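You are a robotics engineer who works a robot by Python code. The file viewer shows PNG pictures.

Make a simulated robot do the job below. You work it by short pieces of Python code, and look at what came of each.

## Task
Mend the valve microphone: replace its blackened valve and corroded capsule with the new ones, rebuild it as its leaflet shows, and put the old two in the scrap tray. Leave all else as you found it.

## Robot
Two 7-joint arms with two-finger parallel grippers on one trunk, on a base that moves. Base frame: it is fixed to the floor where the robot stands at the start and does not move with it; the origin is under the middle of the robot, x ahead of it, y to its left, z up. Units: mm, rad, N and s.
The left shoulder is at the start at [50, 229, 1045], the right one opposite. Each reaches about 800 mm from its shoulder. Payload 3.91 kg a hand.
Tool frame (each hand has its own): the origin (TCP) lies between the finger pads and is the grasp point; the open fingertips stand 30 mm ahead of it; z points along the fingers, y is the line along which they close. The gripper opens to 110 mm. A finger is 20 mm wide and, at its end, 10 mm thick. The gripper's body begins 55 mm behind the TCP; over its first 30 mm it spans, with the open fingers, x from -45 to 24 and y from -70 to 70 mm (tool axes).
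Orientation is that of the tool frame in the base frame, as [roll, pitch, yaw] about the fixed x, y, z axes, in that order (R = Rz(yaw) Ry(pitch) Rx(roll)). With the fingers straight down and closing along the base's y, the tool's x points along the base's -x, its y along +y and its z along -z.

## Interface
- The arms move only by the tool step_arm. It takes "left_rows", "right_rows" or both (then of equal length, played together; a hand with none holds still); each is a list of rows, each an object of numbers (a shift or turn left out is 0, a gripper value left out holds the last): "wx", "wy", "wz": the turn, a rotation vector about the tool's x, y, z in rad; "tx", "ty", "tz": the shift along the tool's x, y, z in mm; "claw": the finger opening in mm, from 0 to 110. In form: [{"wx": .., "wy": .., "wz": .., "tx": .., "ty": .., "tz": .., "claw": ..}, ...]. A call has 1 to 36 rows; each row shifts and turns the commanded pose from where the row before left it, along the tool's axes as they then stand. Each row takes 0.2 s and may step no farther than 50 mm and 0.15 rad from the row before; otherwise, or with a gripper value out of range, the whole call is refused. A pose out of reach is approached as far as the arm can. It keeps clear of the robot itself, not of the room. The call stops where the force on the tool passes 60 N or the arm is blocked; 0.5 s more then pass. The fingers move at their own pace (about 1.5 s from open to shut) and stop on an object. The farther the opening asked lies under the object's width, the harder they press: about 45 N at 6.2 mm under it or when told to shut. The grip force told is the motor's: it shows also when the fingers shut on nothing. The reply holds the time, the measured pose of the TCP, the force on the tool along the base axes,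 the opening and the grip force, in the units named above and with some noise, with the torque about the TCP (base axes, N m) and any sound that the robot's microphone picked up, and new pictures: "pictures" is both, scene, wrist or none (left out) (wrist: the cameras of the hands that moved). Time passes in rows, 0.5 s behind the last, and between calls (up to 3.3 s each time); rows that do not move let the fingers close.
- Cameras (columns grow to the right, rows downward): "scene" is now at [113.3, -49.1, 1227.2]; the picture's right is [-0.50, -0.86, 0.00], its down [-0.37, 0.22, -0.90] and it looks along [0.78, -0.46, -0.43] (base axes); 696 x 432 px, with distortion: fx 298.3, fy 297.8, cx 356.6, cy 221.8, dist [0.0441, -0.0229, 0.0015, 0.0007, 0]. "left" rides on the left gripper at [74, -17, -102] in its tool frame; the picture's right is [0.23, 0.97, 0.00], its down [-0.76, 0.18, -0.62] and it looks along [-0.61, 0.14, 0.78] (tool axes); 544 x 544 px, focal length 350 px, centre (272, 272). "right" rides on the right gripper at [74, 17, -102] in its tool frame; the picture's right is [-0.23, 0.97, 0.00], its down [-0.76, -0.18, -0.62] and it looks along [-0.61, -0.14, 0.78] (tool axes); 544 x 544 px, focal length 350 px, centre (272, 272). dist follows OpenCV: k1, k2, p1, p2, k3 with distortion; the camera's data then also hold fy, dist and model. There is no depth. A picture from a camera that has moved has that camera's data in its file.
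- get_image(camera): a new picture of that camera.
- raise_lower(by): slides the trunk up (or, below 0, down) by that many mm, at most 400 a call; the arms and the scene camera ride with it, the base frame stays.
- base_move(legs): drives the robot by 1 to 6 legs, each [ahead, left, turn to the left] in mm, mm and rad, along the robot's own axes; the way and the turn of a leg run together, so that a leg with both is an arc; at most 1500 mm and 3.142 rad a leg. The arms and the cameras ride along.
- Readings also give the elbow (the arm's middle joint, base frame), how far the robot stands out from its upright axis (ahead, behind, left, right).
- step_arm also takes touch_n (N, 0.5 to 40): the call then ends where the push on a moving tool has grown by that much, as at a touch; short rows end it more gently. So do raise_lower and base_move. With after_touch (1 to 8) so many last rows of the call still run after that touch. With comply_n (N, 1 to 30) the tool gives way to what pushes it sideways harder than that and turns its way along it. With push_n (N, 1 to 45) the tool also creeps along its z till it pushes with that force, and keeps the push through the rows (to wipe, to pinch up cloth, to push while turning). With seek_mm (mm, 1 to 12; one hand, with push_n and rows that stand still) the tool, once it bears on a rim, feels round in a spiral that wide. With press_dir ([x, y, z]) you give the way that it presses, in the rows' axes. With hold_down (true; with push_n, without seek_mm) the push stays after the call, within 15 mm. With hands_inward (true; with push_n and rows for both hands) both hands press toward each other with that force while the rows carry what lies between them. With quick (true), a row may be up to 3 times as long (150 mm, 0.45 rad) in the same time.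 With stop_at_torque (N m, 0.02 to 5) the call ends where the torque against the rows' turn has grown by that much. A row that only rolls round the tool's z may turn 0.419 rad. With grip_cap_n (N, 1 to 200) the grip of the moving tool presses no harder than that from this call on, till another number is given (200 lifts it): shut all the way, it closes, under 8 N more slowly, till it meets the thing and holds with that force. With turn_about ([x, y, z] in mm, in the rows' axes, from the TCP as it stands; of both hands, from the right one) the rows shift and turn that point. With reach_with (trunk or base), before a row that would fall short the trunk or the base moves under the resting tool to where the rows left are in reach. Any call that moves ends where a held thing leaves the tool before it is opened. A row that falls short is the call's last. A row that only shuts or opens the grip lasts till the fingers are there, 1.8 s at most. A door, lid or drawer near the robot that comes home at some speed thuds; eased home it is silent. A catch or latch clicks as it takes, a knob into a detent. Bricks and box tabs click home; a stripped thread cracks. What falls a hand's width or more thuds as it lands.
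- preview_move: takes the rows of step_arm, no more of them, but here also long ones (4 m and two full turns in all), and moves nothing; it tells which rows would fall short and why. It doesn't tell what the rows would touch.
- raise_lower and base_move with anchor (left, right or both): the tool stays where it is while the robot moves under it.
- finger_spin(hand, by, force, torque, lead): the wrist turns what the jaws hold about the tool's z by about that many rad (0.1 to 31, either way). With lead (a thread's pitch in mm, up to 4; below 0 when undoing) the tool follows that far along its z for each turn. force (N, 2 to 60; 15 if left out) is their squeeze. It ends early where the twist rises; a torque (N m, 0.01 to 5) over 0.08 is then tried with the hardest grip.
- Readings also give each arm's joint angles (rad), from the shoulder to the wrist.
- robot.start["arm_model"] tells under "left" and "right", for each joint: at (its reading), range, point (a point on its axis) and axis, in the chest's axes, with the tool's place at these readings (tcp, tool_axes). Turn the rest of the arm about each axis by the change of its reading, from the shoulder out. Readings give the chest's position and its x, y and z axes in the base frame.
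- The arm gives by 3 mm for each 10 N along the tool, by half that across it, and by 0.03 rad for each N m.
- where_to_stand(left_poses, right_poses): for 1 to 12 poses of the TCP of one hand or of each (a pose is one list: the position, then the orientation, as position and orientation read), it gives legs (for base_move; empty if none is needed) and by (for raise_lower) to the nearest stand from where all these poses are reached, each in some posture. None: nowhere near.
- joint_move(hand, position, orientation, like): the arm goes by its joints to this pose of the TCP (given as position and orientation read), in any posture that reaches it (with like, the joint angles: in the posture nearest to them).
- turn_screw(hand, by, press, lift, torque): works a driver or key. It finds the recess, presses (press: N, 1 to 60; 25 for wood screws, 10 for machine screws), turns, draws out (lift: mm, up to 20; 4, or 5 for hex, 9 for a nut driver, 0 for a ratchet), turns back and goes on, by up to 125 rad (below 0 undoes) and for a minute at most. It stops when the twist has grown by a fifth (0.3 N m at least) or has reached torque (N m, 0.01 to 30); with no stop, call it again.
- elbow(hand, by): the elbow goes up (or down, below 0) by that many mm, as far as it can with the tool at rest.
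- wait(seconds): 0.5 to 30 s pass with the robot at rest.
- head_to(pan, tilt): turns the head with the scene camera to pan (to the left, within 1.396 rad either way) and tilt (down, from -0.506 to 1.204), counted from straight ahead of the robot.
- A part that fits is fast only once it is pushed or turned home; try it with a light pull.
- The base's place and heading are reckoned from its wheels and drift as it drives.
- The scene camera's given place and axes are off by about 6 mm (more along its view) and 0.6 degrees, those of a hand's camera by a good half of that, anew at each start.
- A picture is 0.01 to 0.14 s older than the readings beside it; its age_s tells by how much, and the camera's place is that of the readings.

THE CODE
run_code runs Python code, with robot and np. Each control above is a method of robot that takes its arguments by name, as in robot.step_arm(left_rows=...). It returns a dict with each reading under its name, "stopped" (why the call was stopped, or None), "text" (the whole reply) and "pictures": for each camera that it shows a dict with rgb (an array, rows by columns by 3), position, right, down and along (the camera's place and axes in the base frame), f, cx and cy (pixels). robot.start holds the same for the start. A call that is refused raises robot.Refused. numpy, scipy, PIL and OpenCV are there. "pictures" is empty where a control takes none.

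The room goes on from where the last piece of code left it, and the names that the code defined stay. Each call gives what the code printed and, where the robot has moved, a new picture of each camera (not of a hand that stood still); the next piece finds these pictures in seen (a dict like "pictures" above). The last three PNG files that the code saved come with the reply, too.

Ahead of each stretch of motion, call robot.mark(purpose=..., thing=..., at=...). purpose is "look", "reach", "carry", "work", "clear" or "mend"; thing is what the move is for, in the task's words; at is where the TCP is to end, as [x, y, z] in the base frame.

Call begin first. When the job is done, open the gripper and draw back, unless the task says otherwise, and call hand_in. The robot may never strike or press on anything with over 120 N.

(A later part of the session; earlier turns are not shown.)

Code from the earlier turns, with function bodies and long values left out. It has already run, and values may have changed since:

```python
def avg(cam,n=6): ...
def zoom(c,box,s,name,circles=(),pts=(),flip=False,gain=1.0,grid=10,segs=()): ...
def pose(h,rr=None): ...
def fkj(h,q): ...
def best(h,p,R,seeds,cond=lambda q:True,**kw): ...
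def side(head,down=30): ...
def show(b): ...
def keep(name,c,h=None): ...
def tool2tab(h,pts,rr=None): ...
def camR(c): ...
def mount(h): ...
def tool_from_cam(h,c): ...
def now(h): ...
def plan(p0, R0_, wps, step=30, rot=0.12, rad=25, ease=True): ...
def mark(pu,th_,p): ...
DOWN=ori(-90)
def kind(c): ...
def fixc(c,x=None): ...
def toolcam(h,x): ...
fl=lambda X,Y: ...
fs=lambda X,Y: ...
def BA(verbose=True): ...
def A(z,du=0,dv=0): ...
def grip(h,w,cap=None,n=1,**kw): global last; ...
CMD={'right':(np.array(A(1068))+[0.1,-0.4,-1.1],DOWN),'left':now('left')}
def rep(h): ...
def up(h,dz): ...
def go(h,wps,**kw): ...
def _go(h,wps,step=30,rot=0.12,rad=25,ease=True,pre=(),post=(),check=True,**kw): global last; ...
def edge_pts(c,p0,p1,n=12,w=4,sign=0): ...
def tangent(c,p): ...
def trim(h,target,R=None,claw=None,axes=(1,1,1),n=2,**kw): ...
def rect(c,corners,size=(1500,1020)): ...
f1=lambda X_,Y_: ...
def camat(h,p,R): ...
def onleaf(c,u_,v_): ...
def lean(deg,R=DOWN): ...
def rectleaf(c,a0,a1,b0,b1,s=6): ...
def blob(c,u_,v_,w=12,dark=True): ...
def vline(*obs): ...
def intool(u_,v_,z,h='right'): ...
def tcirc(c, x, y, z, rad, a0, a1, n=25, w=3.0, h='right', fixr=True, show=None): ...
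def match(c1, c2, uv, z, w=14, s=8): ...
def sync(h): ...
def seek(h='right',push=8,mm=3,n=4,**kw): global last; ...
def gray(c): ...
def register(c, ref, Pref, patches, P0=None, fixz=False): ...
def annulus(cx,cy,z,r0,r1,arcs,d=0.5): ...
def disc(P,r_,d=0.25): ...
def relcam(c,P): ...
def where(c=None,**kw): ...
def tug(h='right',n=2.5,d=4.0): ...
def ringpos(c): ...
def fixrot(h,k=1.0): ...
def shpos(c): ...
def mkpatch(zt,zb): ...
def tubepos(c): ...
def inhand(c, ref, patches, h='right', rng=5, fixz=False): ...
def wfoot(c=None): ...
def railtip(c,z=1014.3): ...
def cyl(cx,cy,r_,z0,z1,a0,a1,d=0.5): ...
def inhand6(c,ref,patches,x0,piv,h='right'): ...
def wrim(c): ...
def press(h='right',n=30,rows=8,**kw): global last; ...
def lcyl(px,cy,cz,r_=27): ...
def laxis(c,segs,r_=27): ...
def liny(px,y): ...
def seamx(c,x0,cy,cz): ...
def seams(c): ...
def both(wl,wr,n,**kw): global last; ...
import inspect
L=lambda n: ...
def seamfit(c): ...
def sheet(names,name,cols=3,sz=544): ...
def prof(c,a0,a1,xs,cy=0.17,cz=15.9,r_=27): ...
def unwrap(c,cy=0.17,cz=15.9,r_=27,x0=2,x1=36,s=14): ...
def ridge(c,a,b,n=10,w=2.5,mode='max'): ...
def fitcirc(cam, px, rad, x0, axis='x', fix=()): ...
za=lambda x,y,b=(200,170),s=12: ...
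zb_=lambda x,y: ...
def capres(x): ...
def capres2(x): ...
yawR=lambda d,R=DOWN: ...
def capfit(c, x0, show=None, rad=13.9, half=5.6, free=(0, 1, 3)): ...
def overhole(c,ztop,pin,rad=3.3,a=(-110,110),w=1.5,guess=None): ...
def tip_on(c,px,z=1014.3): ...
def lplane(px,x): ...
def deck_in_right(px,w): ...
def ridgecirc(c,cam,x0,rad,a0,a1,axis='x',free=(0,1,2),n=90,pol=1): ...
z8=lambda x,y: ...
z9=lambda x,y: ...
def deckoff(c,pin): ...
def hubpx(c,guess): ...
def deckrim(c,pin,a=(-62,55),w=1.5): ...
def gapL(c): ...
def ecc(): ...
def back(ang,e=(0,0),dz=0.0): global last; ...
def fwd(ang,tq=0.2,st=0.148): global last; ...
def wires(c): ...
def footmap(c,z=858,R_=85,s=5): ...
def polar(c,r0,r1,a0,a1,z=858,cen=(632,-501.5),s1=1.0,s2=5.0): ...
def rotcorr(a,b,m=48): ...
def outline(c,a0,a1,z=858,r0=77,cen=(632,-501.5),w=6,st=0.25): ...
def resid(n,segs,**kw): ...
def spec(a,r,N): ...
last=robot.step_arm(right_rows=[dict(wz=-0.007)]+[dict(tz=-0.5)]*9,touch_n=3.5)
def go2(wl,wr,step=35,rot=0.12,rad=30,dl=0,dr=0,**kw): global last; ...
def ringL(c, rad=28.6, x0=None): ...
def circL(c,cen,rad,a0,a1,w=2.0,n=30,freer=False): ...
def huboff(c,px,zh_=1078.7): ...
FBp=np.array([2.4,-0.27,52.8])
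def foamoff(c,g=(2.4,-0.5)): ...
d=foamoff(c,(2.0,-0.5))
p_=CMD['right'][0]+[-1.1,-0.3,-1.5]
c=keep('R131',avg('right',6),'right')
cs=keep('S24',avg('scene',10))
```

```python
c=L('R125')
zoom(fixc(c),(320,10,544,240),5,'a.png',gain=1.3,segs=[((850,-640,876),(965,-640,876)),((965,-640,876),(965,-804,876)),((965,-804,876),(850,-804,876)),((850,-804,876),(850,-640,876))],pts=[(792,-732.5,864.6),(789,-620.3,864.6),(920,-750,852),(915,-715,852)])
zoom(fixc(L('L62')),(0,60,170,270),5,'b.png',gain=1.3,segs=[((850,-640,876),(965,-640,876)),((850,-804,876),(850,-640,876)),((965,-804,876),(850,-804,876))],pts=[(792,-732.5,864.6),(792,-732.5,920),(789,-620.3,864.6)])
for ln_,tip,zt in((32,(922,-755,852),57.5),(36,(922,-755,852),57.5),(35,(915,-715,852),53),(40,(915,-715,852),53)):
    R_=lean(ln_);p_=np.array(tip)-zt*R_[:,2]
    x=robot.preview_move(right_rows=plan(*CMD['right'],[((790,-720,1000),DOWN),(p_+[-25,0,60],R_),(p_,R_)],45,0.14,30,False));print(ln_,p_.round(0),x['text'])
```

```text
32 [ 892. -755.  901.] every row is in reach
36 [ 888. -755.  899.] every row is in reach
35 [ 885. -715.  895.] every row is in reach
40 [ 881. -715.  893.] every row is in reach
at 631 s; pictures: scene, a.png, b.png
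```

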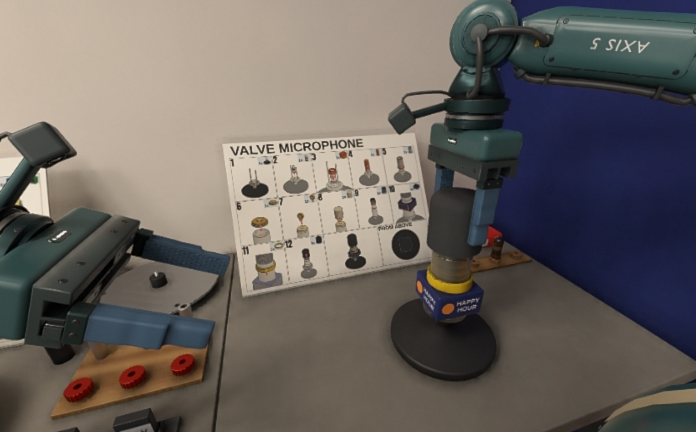

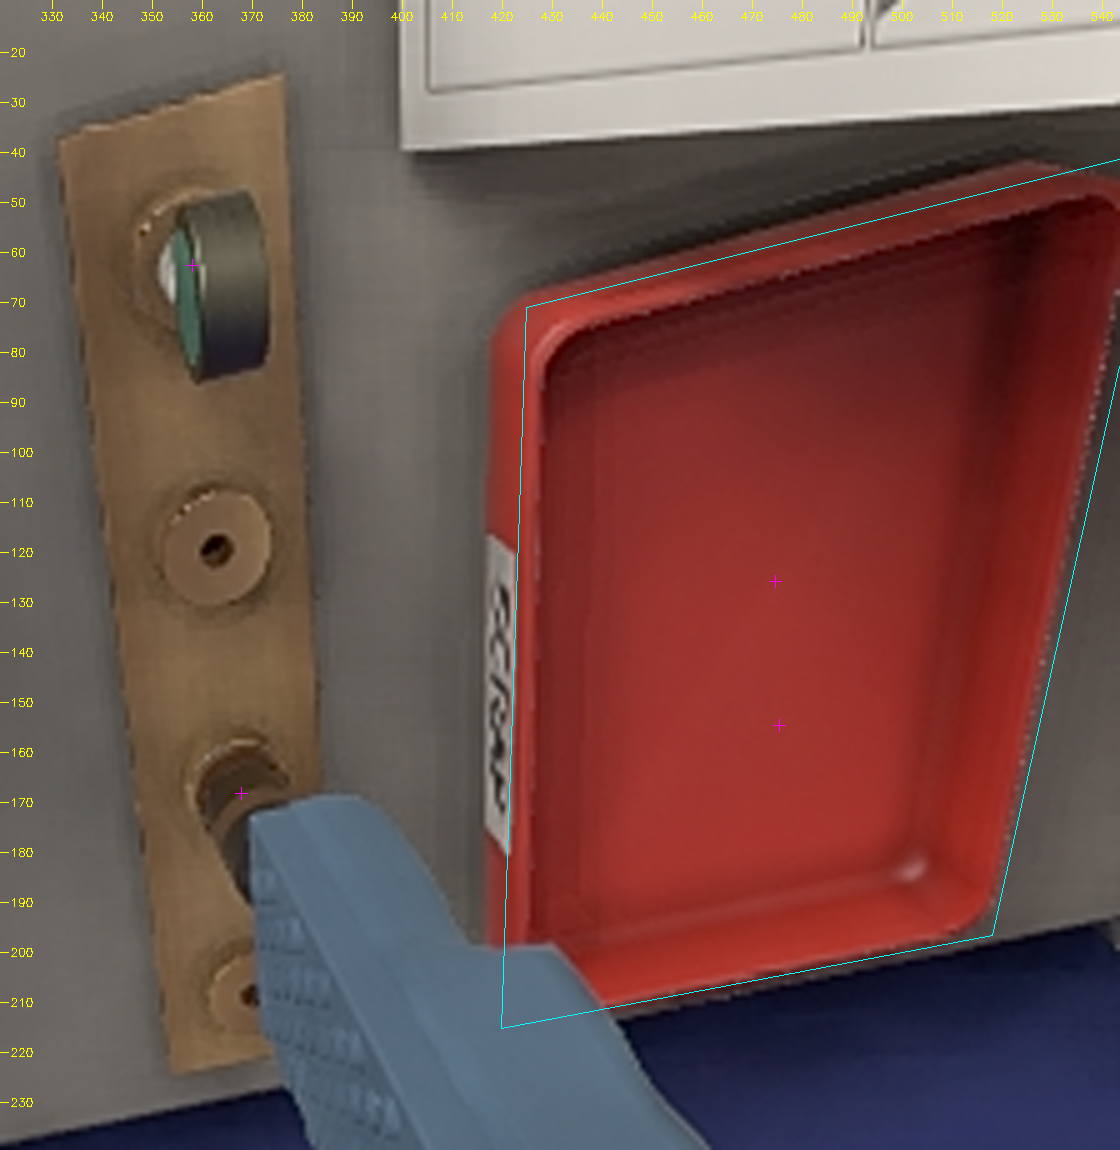

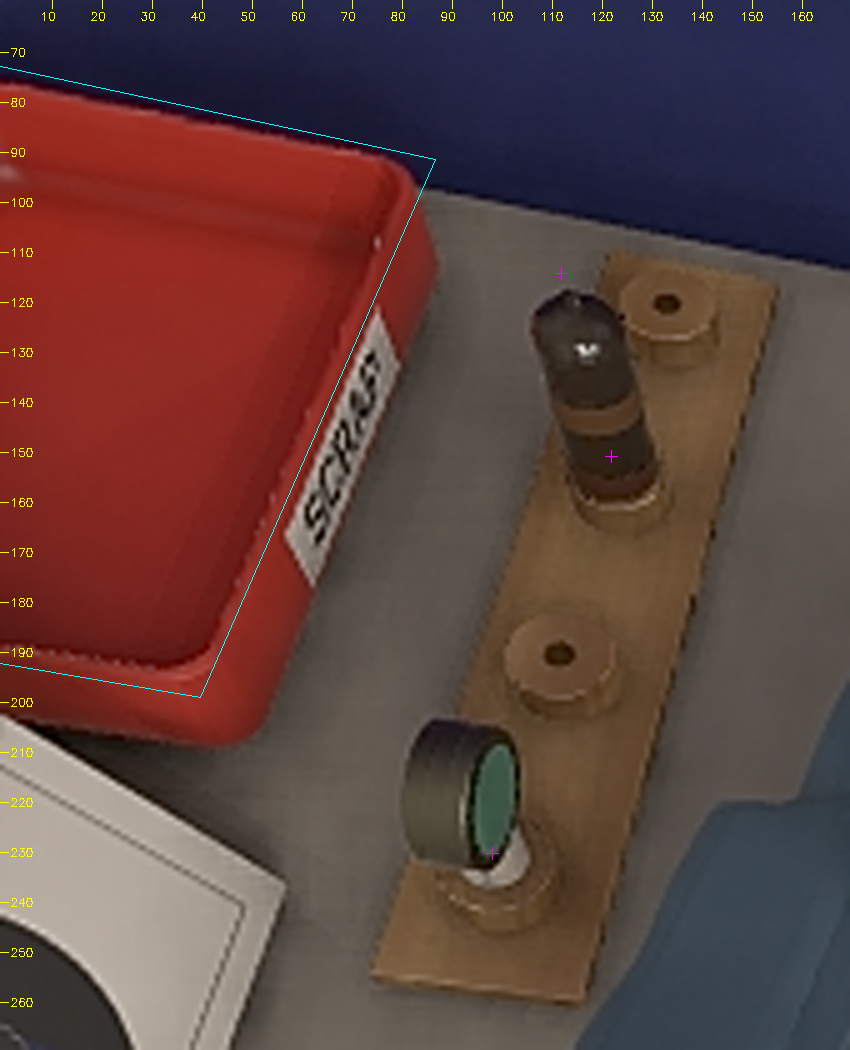

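```python
mark('clear','foam',up('right',70))
grip('right',88)
mark('reach','blackened valve',(792,-732,912))
go('right',[(up('right',78),DOWN,88),((740,-660,1120),DOWN,44),((791.5,-731,1010),DOWN,34),((791.5,-731,952),DOWN,34)],step=40,rad=35)
c=keep('R132',avg('right',4),'right')
zoom(fixc(c),(200,120,340,280),6,'a.png',gain=1.6,circles=[(792,-732.5,864.6,13),(792,-732.5,903,9.5)],pts=[(792,-732.5,912)])
print(tcirc(c,0,0,(now('right')[0][2]+pose('right')[0][2])/2-864.6,11.7,-75,75,w=3))
```

```text
right t 631.2 p [ 631.8 -504.5 1072.1] rd [ 632.1 -504.4 1071.7] F [0.  0.1 0.2] T [-0.   -0.01 -0.05] w 87.4 g 0.1 elb [ 411. -700. 1212.] chz 1045.2 stop None
right t 634.5 p [ 792.3 -733.   951.7] rd [ 790.9 -734.1  951.2] F [-0.3  0.4  1.1] T [-0.01  0.    0.  ] w 48.9 g 0.0 elb [ 498. -674. 1156.] chz 1045.5 stop None
   err [ 0.5 -2.5 -0.4] [ 0.12  0.35 -0.01]
[ 1.95 -0.39 11.7   0.18]
at 635 s; pictures: scene, right, a.png
```

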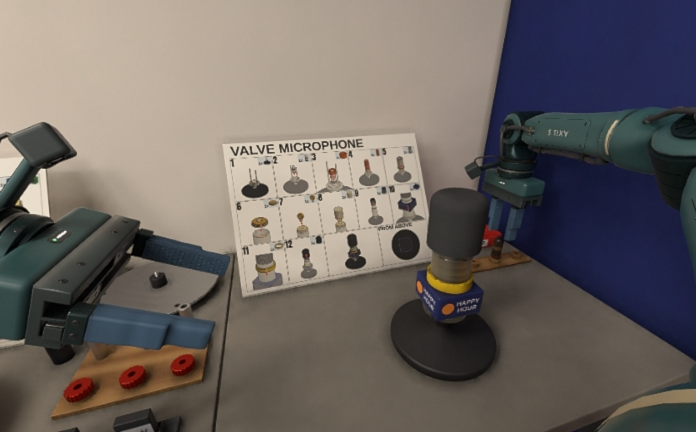

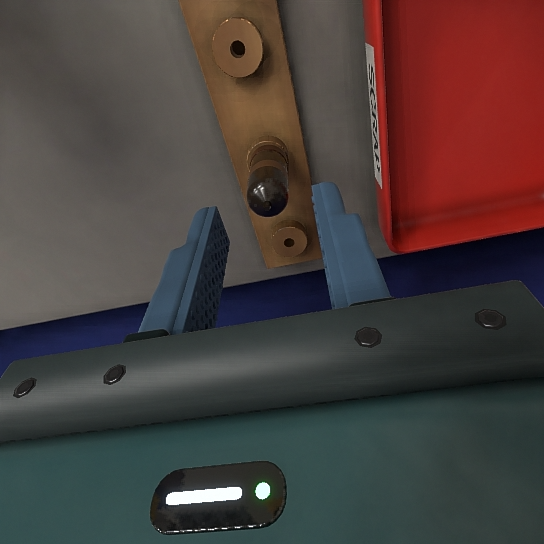

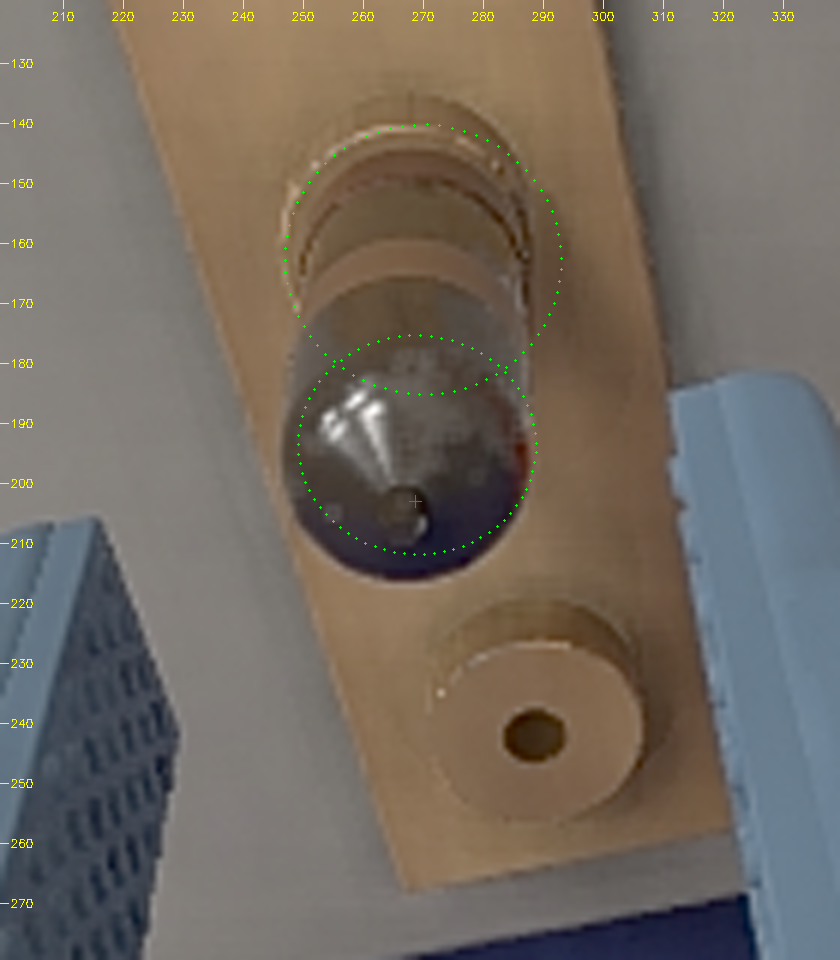

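```python
print(rep('right'))
print(CMD['right'])
c=avg('right',3); keep('R133',c,'right')
zoom(fixc(c),(0,0,544,544),2,'a.png')
cs=avg('scene',2)
zoom(cs,(0,0,696,432),2,'b.png')
import inspect
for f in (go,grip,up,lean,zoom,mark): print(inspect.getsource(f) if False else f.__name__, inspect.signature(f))
```

```text
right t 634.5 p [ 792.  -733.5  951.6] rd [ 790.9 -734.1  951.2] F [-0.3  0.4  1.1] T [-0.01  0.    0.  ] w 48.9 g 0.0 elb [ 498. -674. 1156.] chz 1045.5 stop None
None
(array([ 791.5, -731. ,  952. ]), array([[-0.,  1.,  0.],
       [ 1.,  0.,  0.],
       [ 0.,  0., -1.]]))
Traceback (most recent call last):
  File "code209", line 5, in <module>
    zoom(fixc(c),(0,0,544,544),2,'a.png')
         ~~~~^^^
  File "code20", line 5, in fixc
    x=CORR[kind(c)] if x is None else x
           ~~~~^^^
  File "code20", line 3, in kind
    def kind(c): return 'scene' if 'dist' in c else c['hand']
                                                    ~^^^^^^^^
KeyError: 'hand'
at 635 s; pictures: none, as the robot has not moved
```

```python
print(c.keys()); c=L('R133'); print(c.keys())
zoom(fixc(c),(0,0,544,544),2,'a.png',circles=None)
cs=avg('scene',2)
zoom(cs,(0,0,696,432),2,'b.png')
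import inspect
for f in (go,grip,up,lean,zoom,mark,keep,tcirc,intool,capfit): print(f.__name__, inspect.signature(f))
```

```text
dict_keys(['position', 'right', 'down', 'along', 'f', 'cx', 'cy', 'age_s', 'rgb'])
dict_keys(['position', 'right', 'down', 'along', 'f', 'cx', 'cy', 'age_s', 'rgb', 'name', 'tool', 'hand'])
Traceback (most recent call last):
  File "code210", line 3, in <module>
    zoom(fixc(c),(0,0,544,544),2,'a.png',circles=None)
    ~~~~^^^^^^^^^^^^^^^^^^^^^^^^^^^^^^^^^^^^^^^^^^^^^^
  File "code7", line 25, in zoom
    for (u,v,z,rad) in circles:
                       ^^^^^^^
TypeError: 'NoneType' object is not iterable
at 635 s; pictures: none, as the robot has not moved
```

```python
zoom(fixc(c),(0,0,544,544),2,'a.png',circles=[(792,-732.5,912,9.5),(792,-732.5,864.6,9.5)])
cs=avg('scene',2)
zoom(cs,(0,0,696,432),2,'b.png')
import inspect
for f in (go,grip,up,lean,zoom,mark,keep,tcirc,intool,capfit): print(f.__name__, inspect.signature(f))
```

```text
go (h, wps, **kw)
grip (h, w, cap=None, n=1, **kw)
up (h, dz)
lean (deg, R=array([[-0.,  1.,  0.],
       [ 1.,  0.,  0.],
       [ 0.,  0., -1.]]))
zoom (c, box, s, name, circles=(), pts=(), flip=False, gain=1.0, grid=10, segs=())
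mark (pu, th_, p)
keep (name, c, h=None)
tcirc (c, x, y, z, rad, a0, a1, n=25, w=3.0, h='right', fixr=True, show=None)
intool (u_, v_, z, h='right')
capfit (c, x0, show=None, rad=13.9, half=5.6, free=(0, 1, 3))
at 635 s; pictures: a.png, b.png
```

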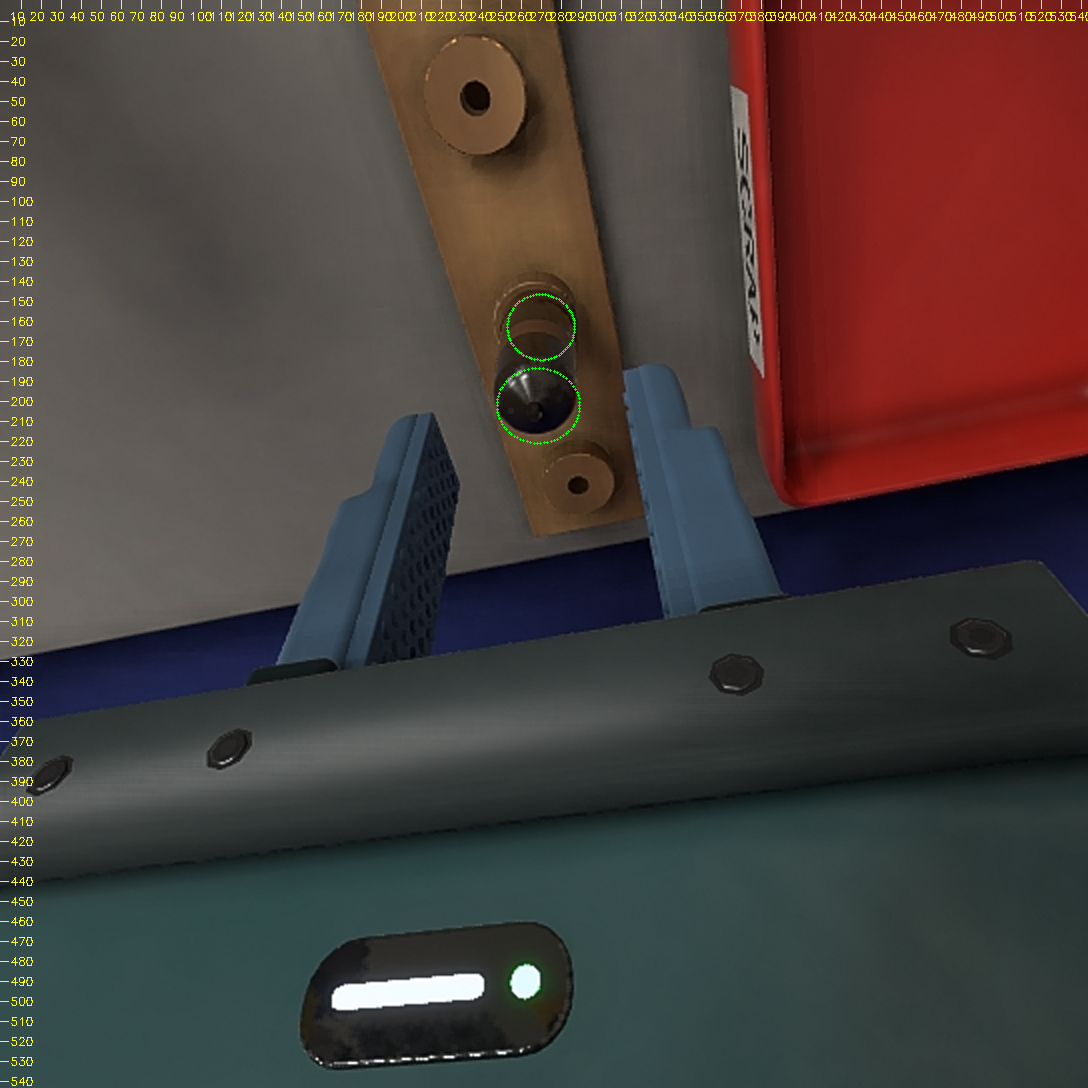

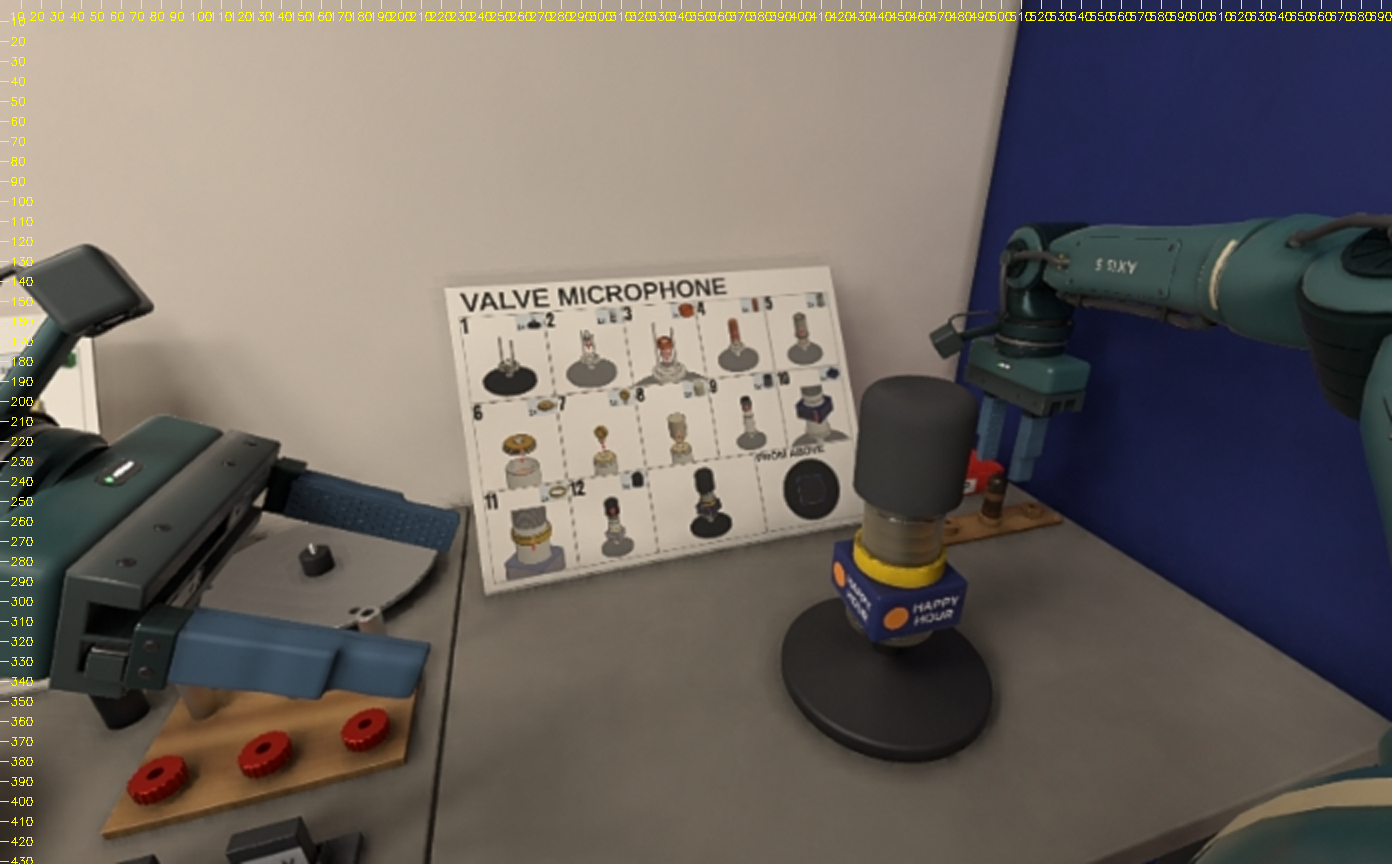

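```python
mark('reach','old blackened valve',[791,-731.5,912])
r=go('right',[([791,-730,912],DOWN,32)],step=12)
rep('right')
c=avg('right',2); keep('R134',c,'right'); c=L('R134')
zoom(fixc(c),(150,100,400,350),4,'a.png',circles=[(791,-732.5,912,9.5),(791,-732.5,864.6,9.5)])
```

```text
right t 636.6 p [ 791.2 -732.3  909.8] rd [ 789.8 -731.4  909.4] F [-0.  -1.  -0.1] T [ 0.01 -0.02 -0.03] w 33.6 g 0.1 elb [ 495. -684. 1142.] chz 1045.5 stop None
   err [ 0.2 -2.3 -2.2] [0.17 0.37 0.01]
right t 636.6 p [ 791.2 -732.3  909.8] rd [ 789.8 -731.4  909.4] F [-0.  -1.  -0.1] T [ 0.01 -0.02 -0.03] w 33.6 g 0.1 elb [ 495. -684. 1142.] chz 1045.5 stop None
at 637 s; pictures: scene, right, a.png
```

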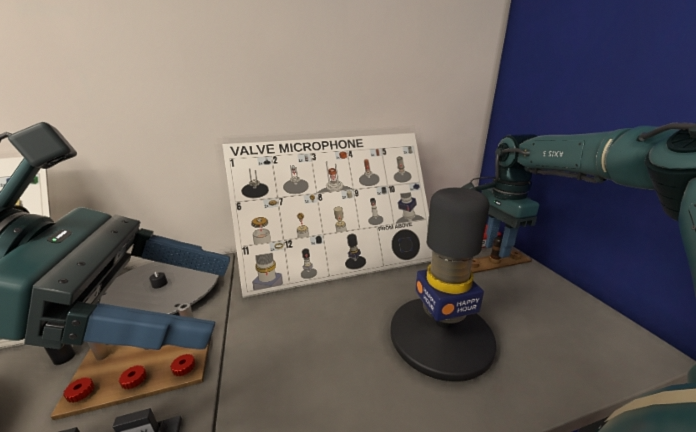

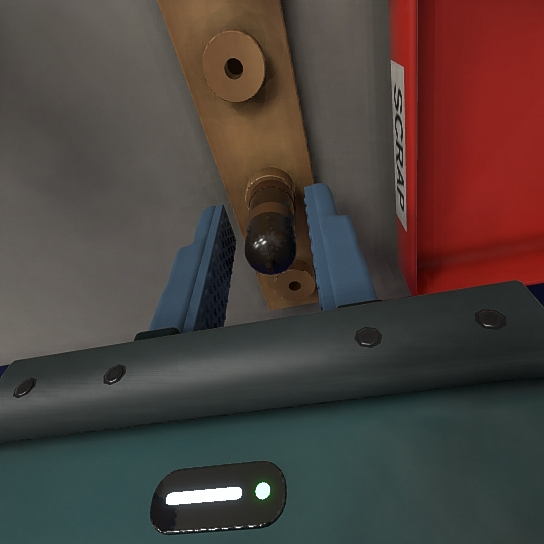

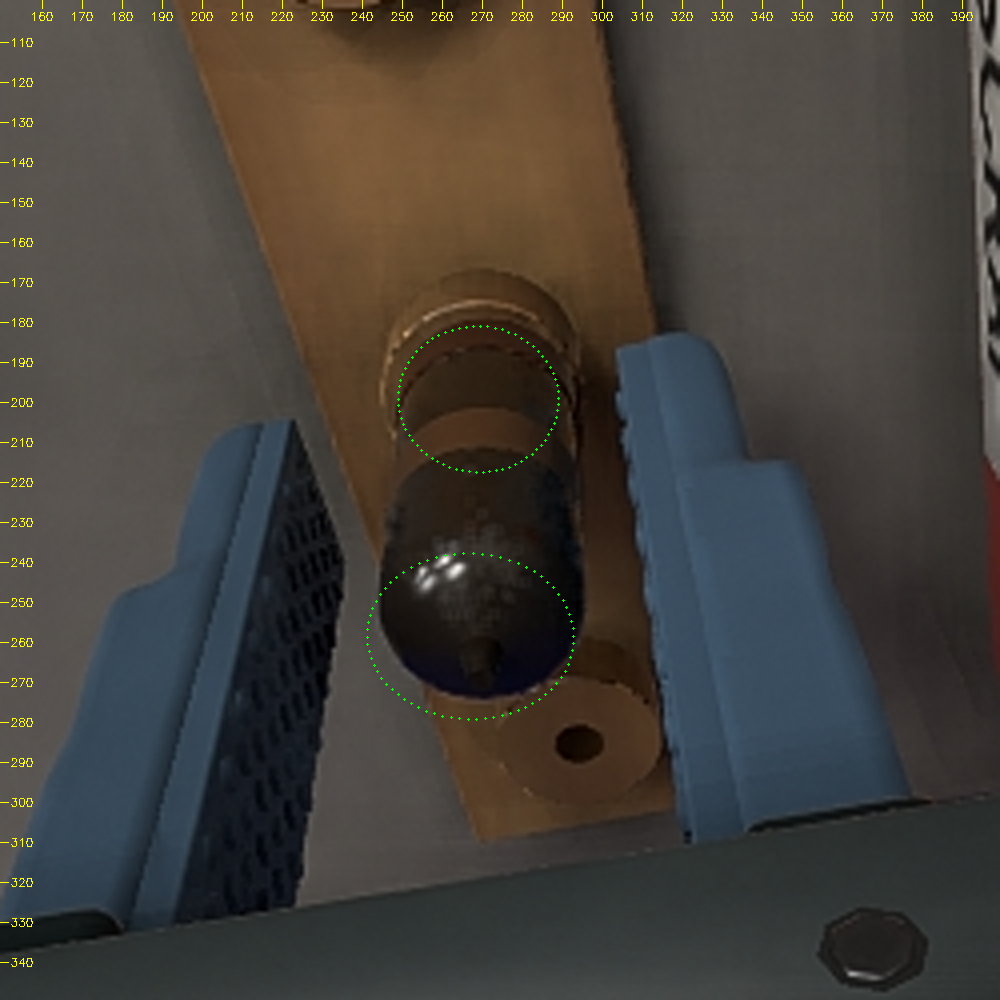

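```python
r=grip('right',0,cap=18)
rep('right')
mark('carry','old blackened valve to the scrap tray',[897,-745,897])
p0=CMD['right'][0].copy()
r=go('right',[(p0+[0,0,14],DOWN,0)],step=5)
rep('right')
c=avg('right',2); keep('R135',c,'right'); c=L('R135')
zoom(fixc(c),(150,100,400,350),4,'a.png')
```

```text
right t 637.8 p [ 791.3 -732.   909.9] rd [ 789.9 -731.1  909.5] F [-0.6  1.   0.3] T [-0.02 -0.01  0.02] w 18.6 g 16.0 elb [ 495. -684. 1142.] chz 1045.5 stop None
right t 637.8 p [ 791.3 -732.   909.9] rd [ 789.9 -731.1  909.5] F [-0.6  1.   0.3] T [-0.02 -0.01  0.02] w 18.6 g 16.0 elb [ 495. -684. 1142.] chz 1045.5 stop None
right t 638.9 p [ 790.  -732.   925.2] rd [ 789.6 -733.2  925.4] F [ 0.1 -0.5 -0.4] T [ 0.04 -0.01  0.01] w 18.6 g 15.6 elb [ 497. -678. 1145.] chz 1045.5 stop None
   err [-1.  -2.  -0.8] [ 0.12  0.25 -0.02]
right t 638.9 p [ 790.  -732.   925.2] rd [ 789.6 -733.2  925.4] F [ 0.1 -0.5 -0.4] T [ 0.04 -0.01  0.01] w 18.6 g 15.6 elb [ 497. -678. 1145.] chz 1045.5 stop None
at 639 s; pictures: scene, right, a.png
```

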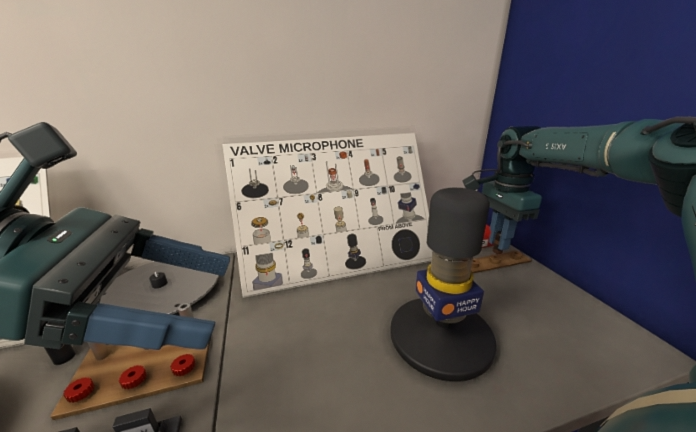

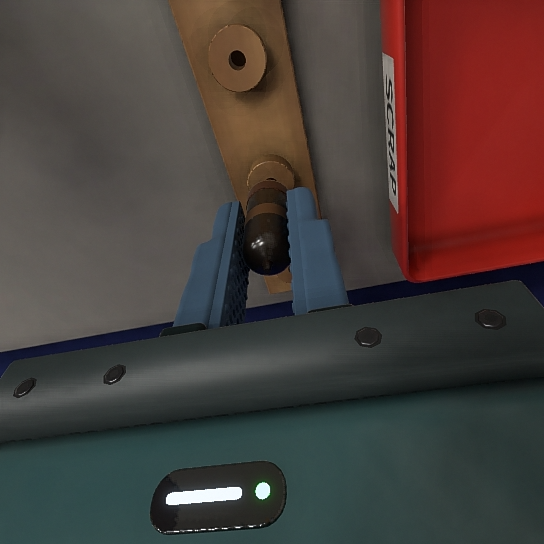

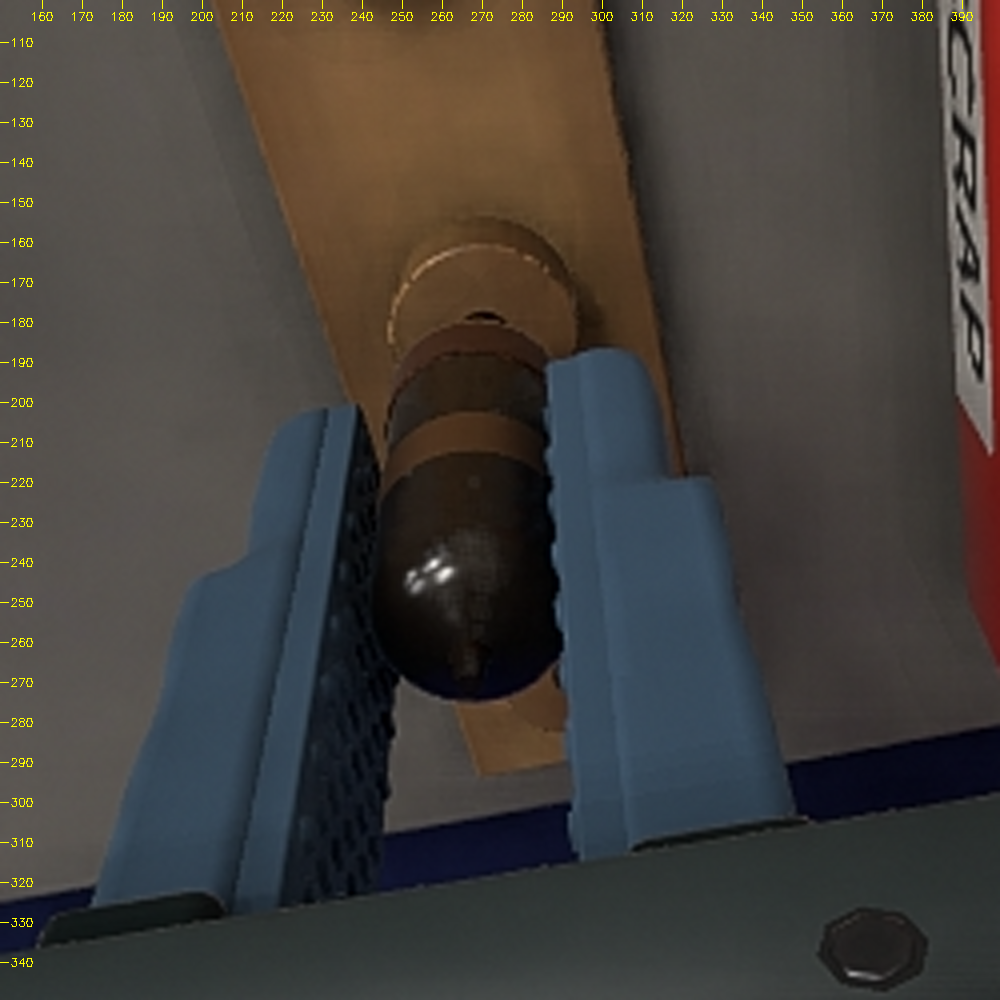

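```python
Rl=lean(32); zt=52.3
tip=np.array([925,-745,852.])
pv=tip-zt*Rl[:,2]; print(pv)
wps=[([805,-733,948],lean(6),0),([852,-740,944],lean(21),0),(pv+[0,0,13],Rl,0)]
r=go('right',wps,step=18)
rep('right')
c=avg('right',2); keep('R136',c,'right'); c=L('R136')
zoom(fixc(c),(0,0,544,400),2,'a.png',pts=[tuple(tip)])
```

```text
[ 897.285 -745.     896.353]
right t 641.2 p [ 898.6 -746.7  908.3] rd [ 897.6 -746.2  907.8] F [-0.   0.3 -0.2] T [0.03 0.02 0.  ] w 18.6 g 15.2 elb [ 508. -683. 1116.] chz 1045.5 stop None
   err [ 1.3 -1.7 -1.1] [-0.03  0.49 -0.  ]
right t 641.2 p [ 898.6 -746.7  908.3] rd [ 897.6 -746.2  907.8] F [-0.   0.3 -0.2] T [0.03 0.02 0.  ] w 18.6 g 15.2 elb [ 508. -683. 1116.] chz 1045.5 stop None
at 641 s; pictures: scene, right, a.png
```

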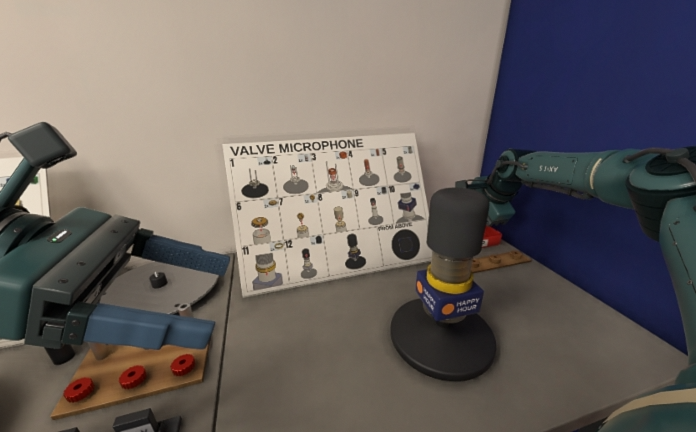

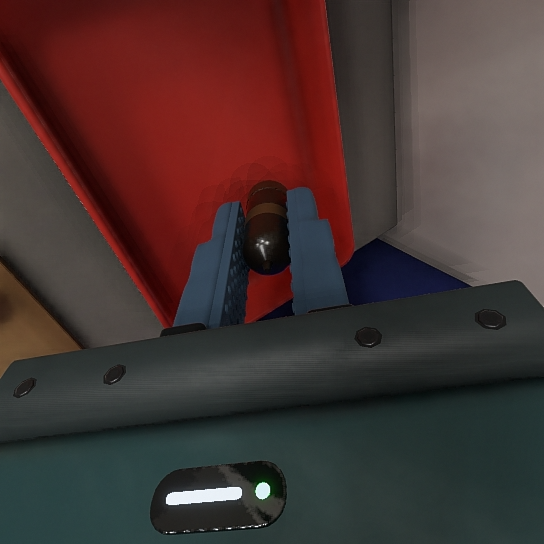

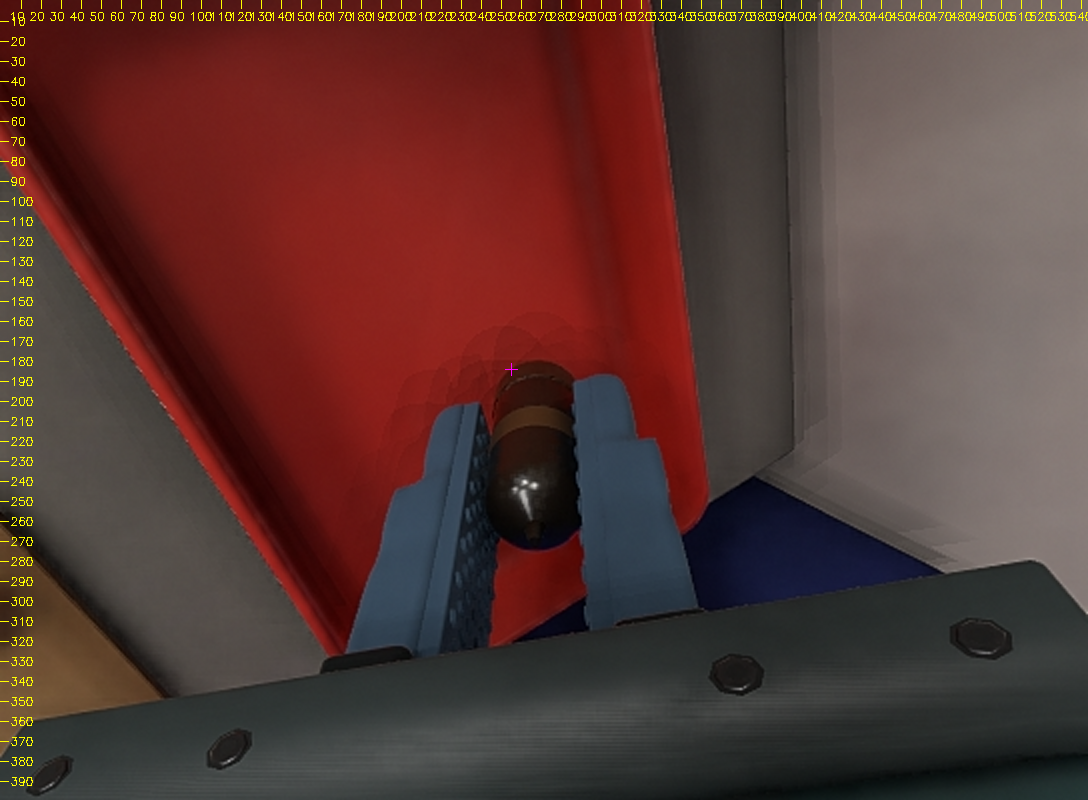

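```python
p0=CMD['right'][0].copy()
r=go('right',[(p0+[0,0,-16],Rl,0)],step=1.6,ease=False,touch_n=2)
rep('right')
print(r['text'][-400:])
```

```text
right t 643.1 p [ 896.6 -745.3  900.8] rd [ 897.3 -747.4  900.2] F [ 0.8 -0.2  1.3] T [ 0.03 -0.04  0.  ] w 18.6 g 15.8 elb [ 507. -681. 1110.] chz 1045.4 stop stopped in row 7 (right hand): the force on the tool changed by as much as was asked; the commanded pose now lies on the row's line, as far along as the tool got
   > stopped in row 7 (right hand): the force on the tool changed by as much as was asked; the commanded pose now lies on the row's line, as far along as the tool got
right t 643.1 p [ 896.6 -745.3  900.8] rd [ 897.3 -747.4  900.2] F [ 0.8 -0.2  1.3] T [ 0.03 -0.04  0.  ] w 18.6 g 15.8 elb [ 507. -681. 1110.] chz 1045.4 stop stopped in row 7 (right hand): the force on the tool changed by as much as was asked; the commanded pose now lies on the row's line, as far along as the tool got
   > stopped in row 7 (right hand): the force on the tool changed by as much as was asked; the commanded pose now lies on the row's line, as far along as the tool got
 x, y, heading: [248.5, -202.1, 0.48]
stands out: [594.0, 295.0, 457.0, 690.0]
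chest position: [248.9, -198.6, 1045.4]
chest axes: [[0.8858, 0.4641, 0.0001], [-0.4641, 0.8858, -0.0001], [-0.0001, 0.0, 1.0]]
head pan, tilt: [-0.529, 0.445]
stopped in row 7 (right hand): the force on the tool changed by as much as was asked; the commanded pose now lies on the row's line, as far along as the tool got
at 643 s; pictures: scene, right
```

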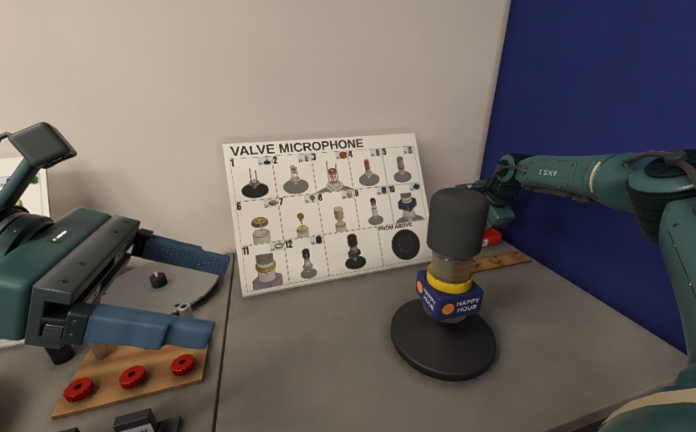

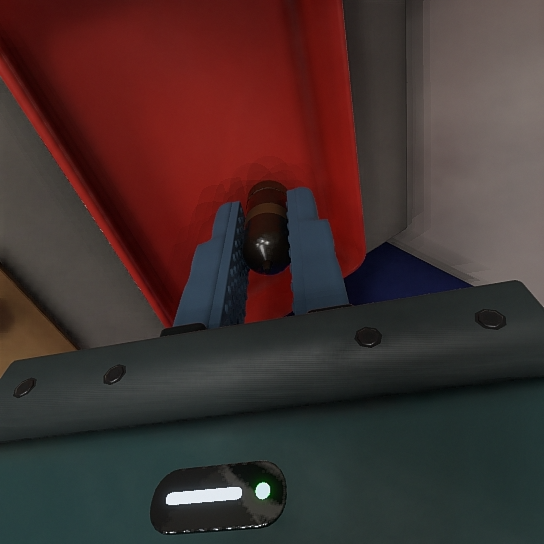

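```python
mark('clear','old blackened valve',[866,-742,950])
p0=CMD['right'][0].copy()
r=grip('right',29,n=2)
r=go('right',[(p0-14*Rl[:,2]+[-3,0,-1],Rl,30),(p0-32*Rl[:,2]+[-4,0,2],Rl,30),([862,-738,952],lean(26),30)],step=8)
rep('right')
print([l for l in r['text'].split('\n') if 'sound' in l.lower() or 'thud' in l.lower()])
c=avg('right',2); keep('R137',c,'right'); c=L('R137')
zoom(fixc(c),(0,0,544,400),2,'a.png',pts=[tuple(tip)])
```

```text
right t 644.0 p [ 896.6 -745.4  900.8] rd [ 897.3 -747.4  900.2] F [-0.3  0.2  0. ] T [ 0.01 -0.   -0.04] w 29.0 g 0.1 elb [ 507. -681. 1110.] chz 1045.4 stop None
right t 646.6 p [ 862.7 -738.6  952.3] rd [ 863.1 -739.7  951.1] F [ 0.3 -0.8  0. ] T [-0.01  0.04 -0.04] w 29.8 g 0.1 elb [ 486. -693. 1141.] chz 1045.4 stop None
   err [ 0.7 -0.6  0.3] [0.21 0.3  0.  ]
right t 646.6 p [ 862.7 -738.6  952.3] rd [ 863.1 -739.7  951.1] F [ 0.3 -0.8  0. ] T [-0.01  0.04 -0.04] w 29.8 g 0.1 elb [ 486. -693. 1141.] chz 1045.4 stop None
[]
at 647 s; pictures: scene, right, a.png
```

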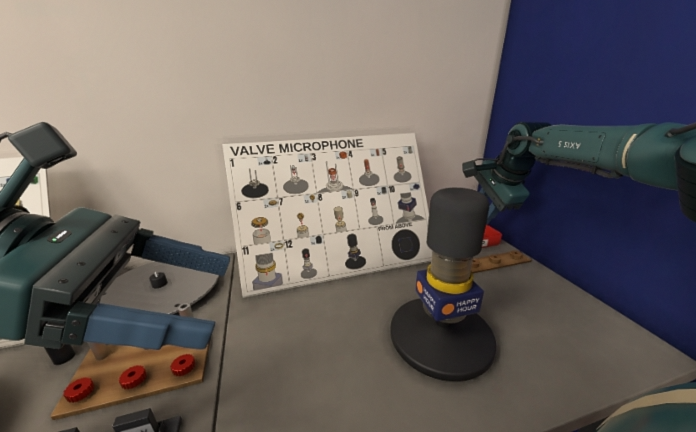

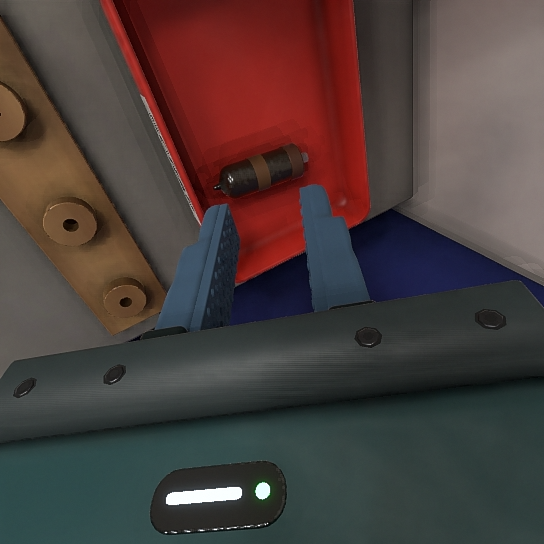

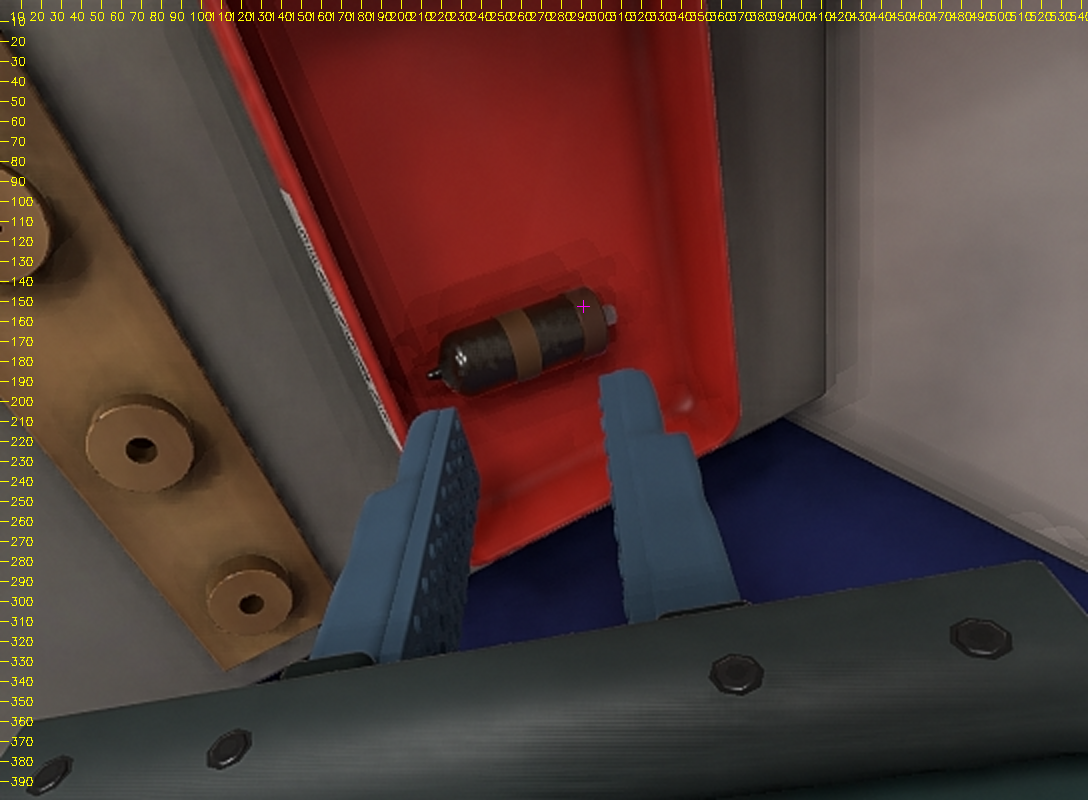

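```python
mark('reach','old corroded capsule',[788.7,-620.3,910])
r=go('right',[([808,-685,956],lean(8),28),([788.7,-620.3,946],DOWN,28)],step=20)
rep('right')
c=avg('right',3); keep('R138',c,'right'); c=L('R138')
p,R=now('right') if isinstance(now('right'),tuple) else (None,None)
print(p)
x=capfit(c,[0,0,20.7+p[2]-910,0],'a.png',rad=14.7,half=5.9)
print(x)
```

```text
right t 648.7 p [ 790.2 -621.3  945.8] rd [ 790.4 -622.5  946.2] F [ 0.1 -0.3  0.4] T [0.   0.   0.01] w 28.8 g 0.0 elb [ 495. -659. 1181.] chz 1045.5 stop None
   err [ 1.5 -1.  -0.2] [-0.08  0.16 -0.12]
right t 648.7 p [ 790.2 -621.3  945.8] rd [ 790.4 -622.5  946.2] F [ 0.1 -0.3  0.4] T [0.   0.   0.01] w 28.8 g 0.0 elb [ 495. -659. 1181.] chz 1045.5 stop None
[ 790.235 -621.291  945.85 ]
(array([ 1.33, -0.84, 56.55, -0.55, 14.7 ,  5.9 ]), np.float64(14.81))
at 649 s; pictures: scene, right, a.png
```

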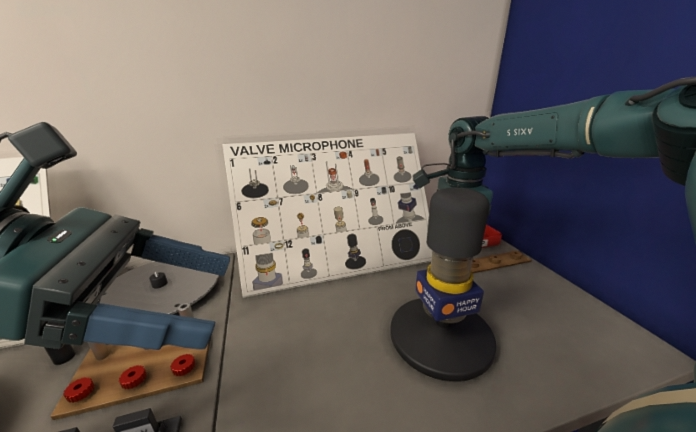

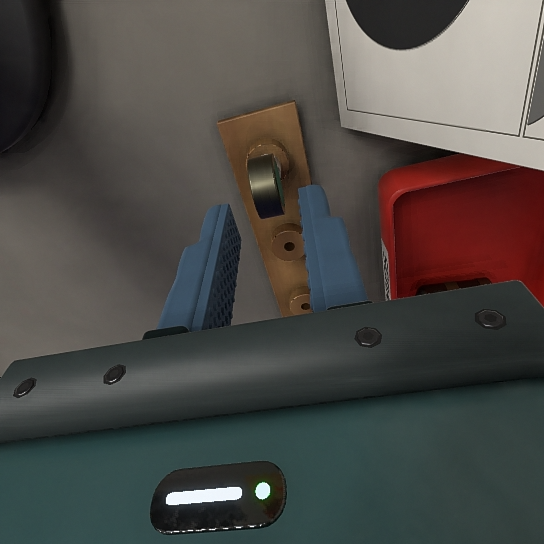

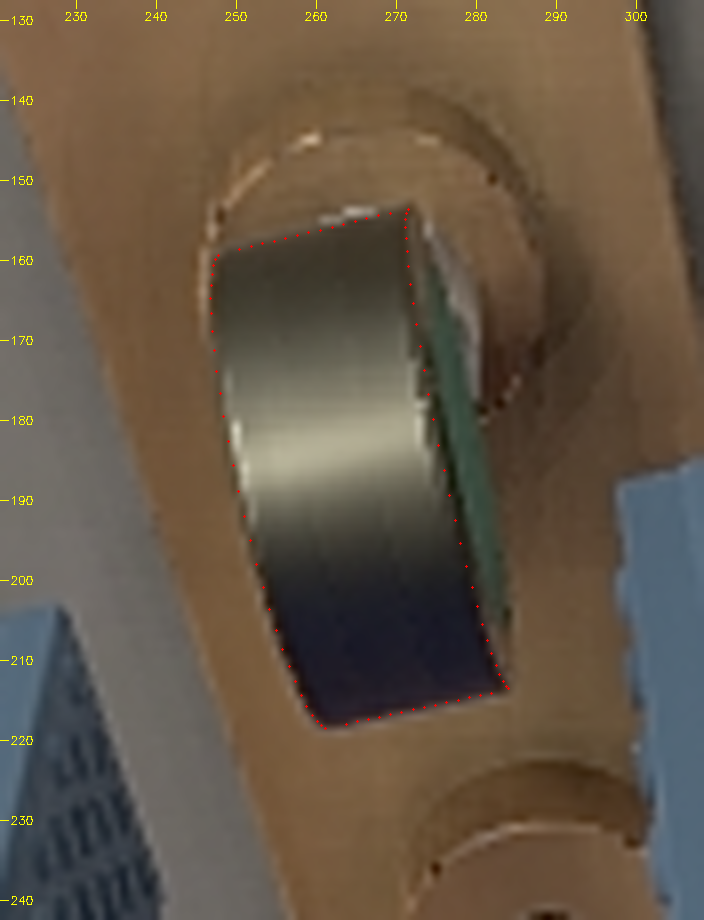

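```python
r=go('right',[([788.6,-619.4,910.5],DOWN,28)],step=12)
rep('right')
c=avg('right',2); keep('R139',c,'right'); c=L('R139')
p,R=now('right')
print(capfit(c,[0,0,20.7+p[2]-910,0],'a.png',rad=14.7,half=5.9))
```

```text
right t 650.2 p [ 787.9 -622.5  909. ] rd [ 788.5 -622.5  909.3] F [0.1 1.1 0.3] T [ 0.04 -0.02 -0.01] w 28.8 g 0.0 elb [ 499. -666. 1171.] chz 1045.5 stop None
   err [-0.7 -3.1 -1.5] [-0.06  0.2  -0.22]
right t 650.2 p [ 787.9 -622.5  909. ] rd [ 788.5 -622.5  909.3] F [0.1 1.1 0.3] T [ 0.04 -0.02 -0.01] w 28.8 g 0.0 elb [ 499. -666. 1171.] chz 1045.5 stop None
(array([ 1.31,  0.78, 19.74, -0.03, 14.7 ,  5.9 ]), np.float64(13.32))
at 650 s; pictures: scene, right, a.png
```

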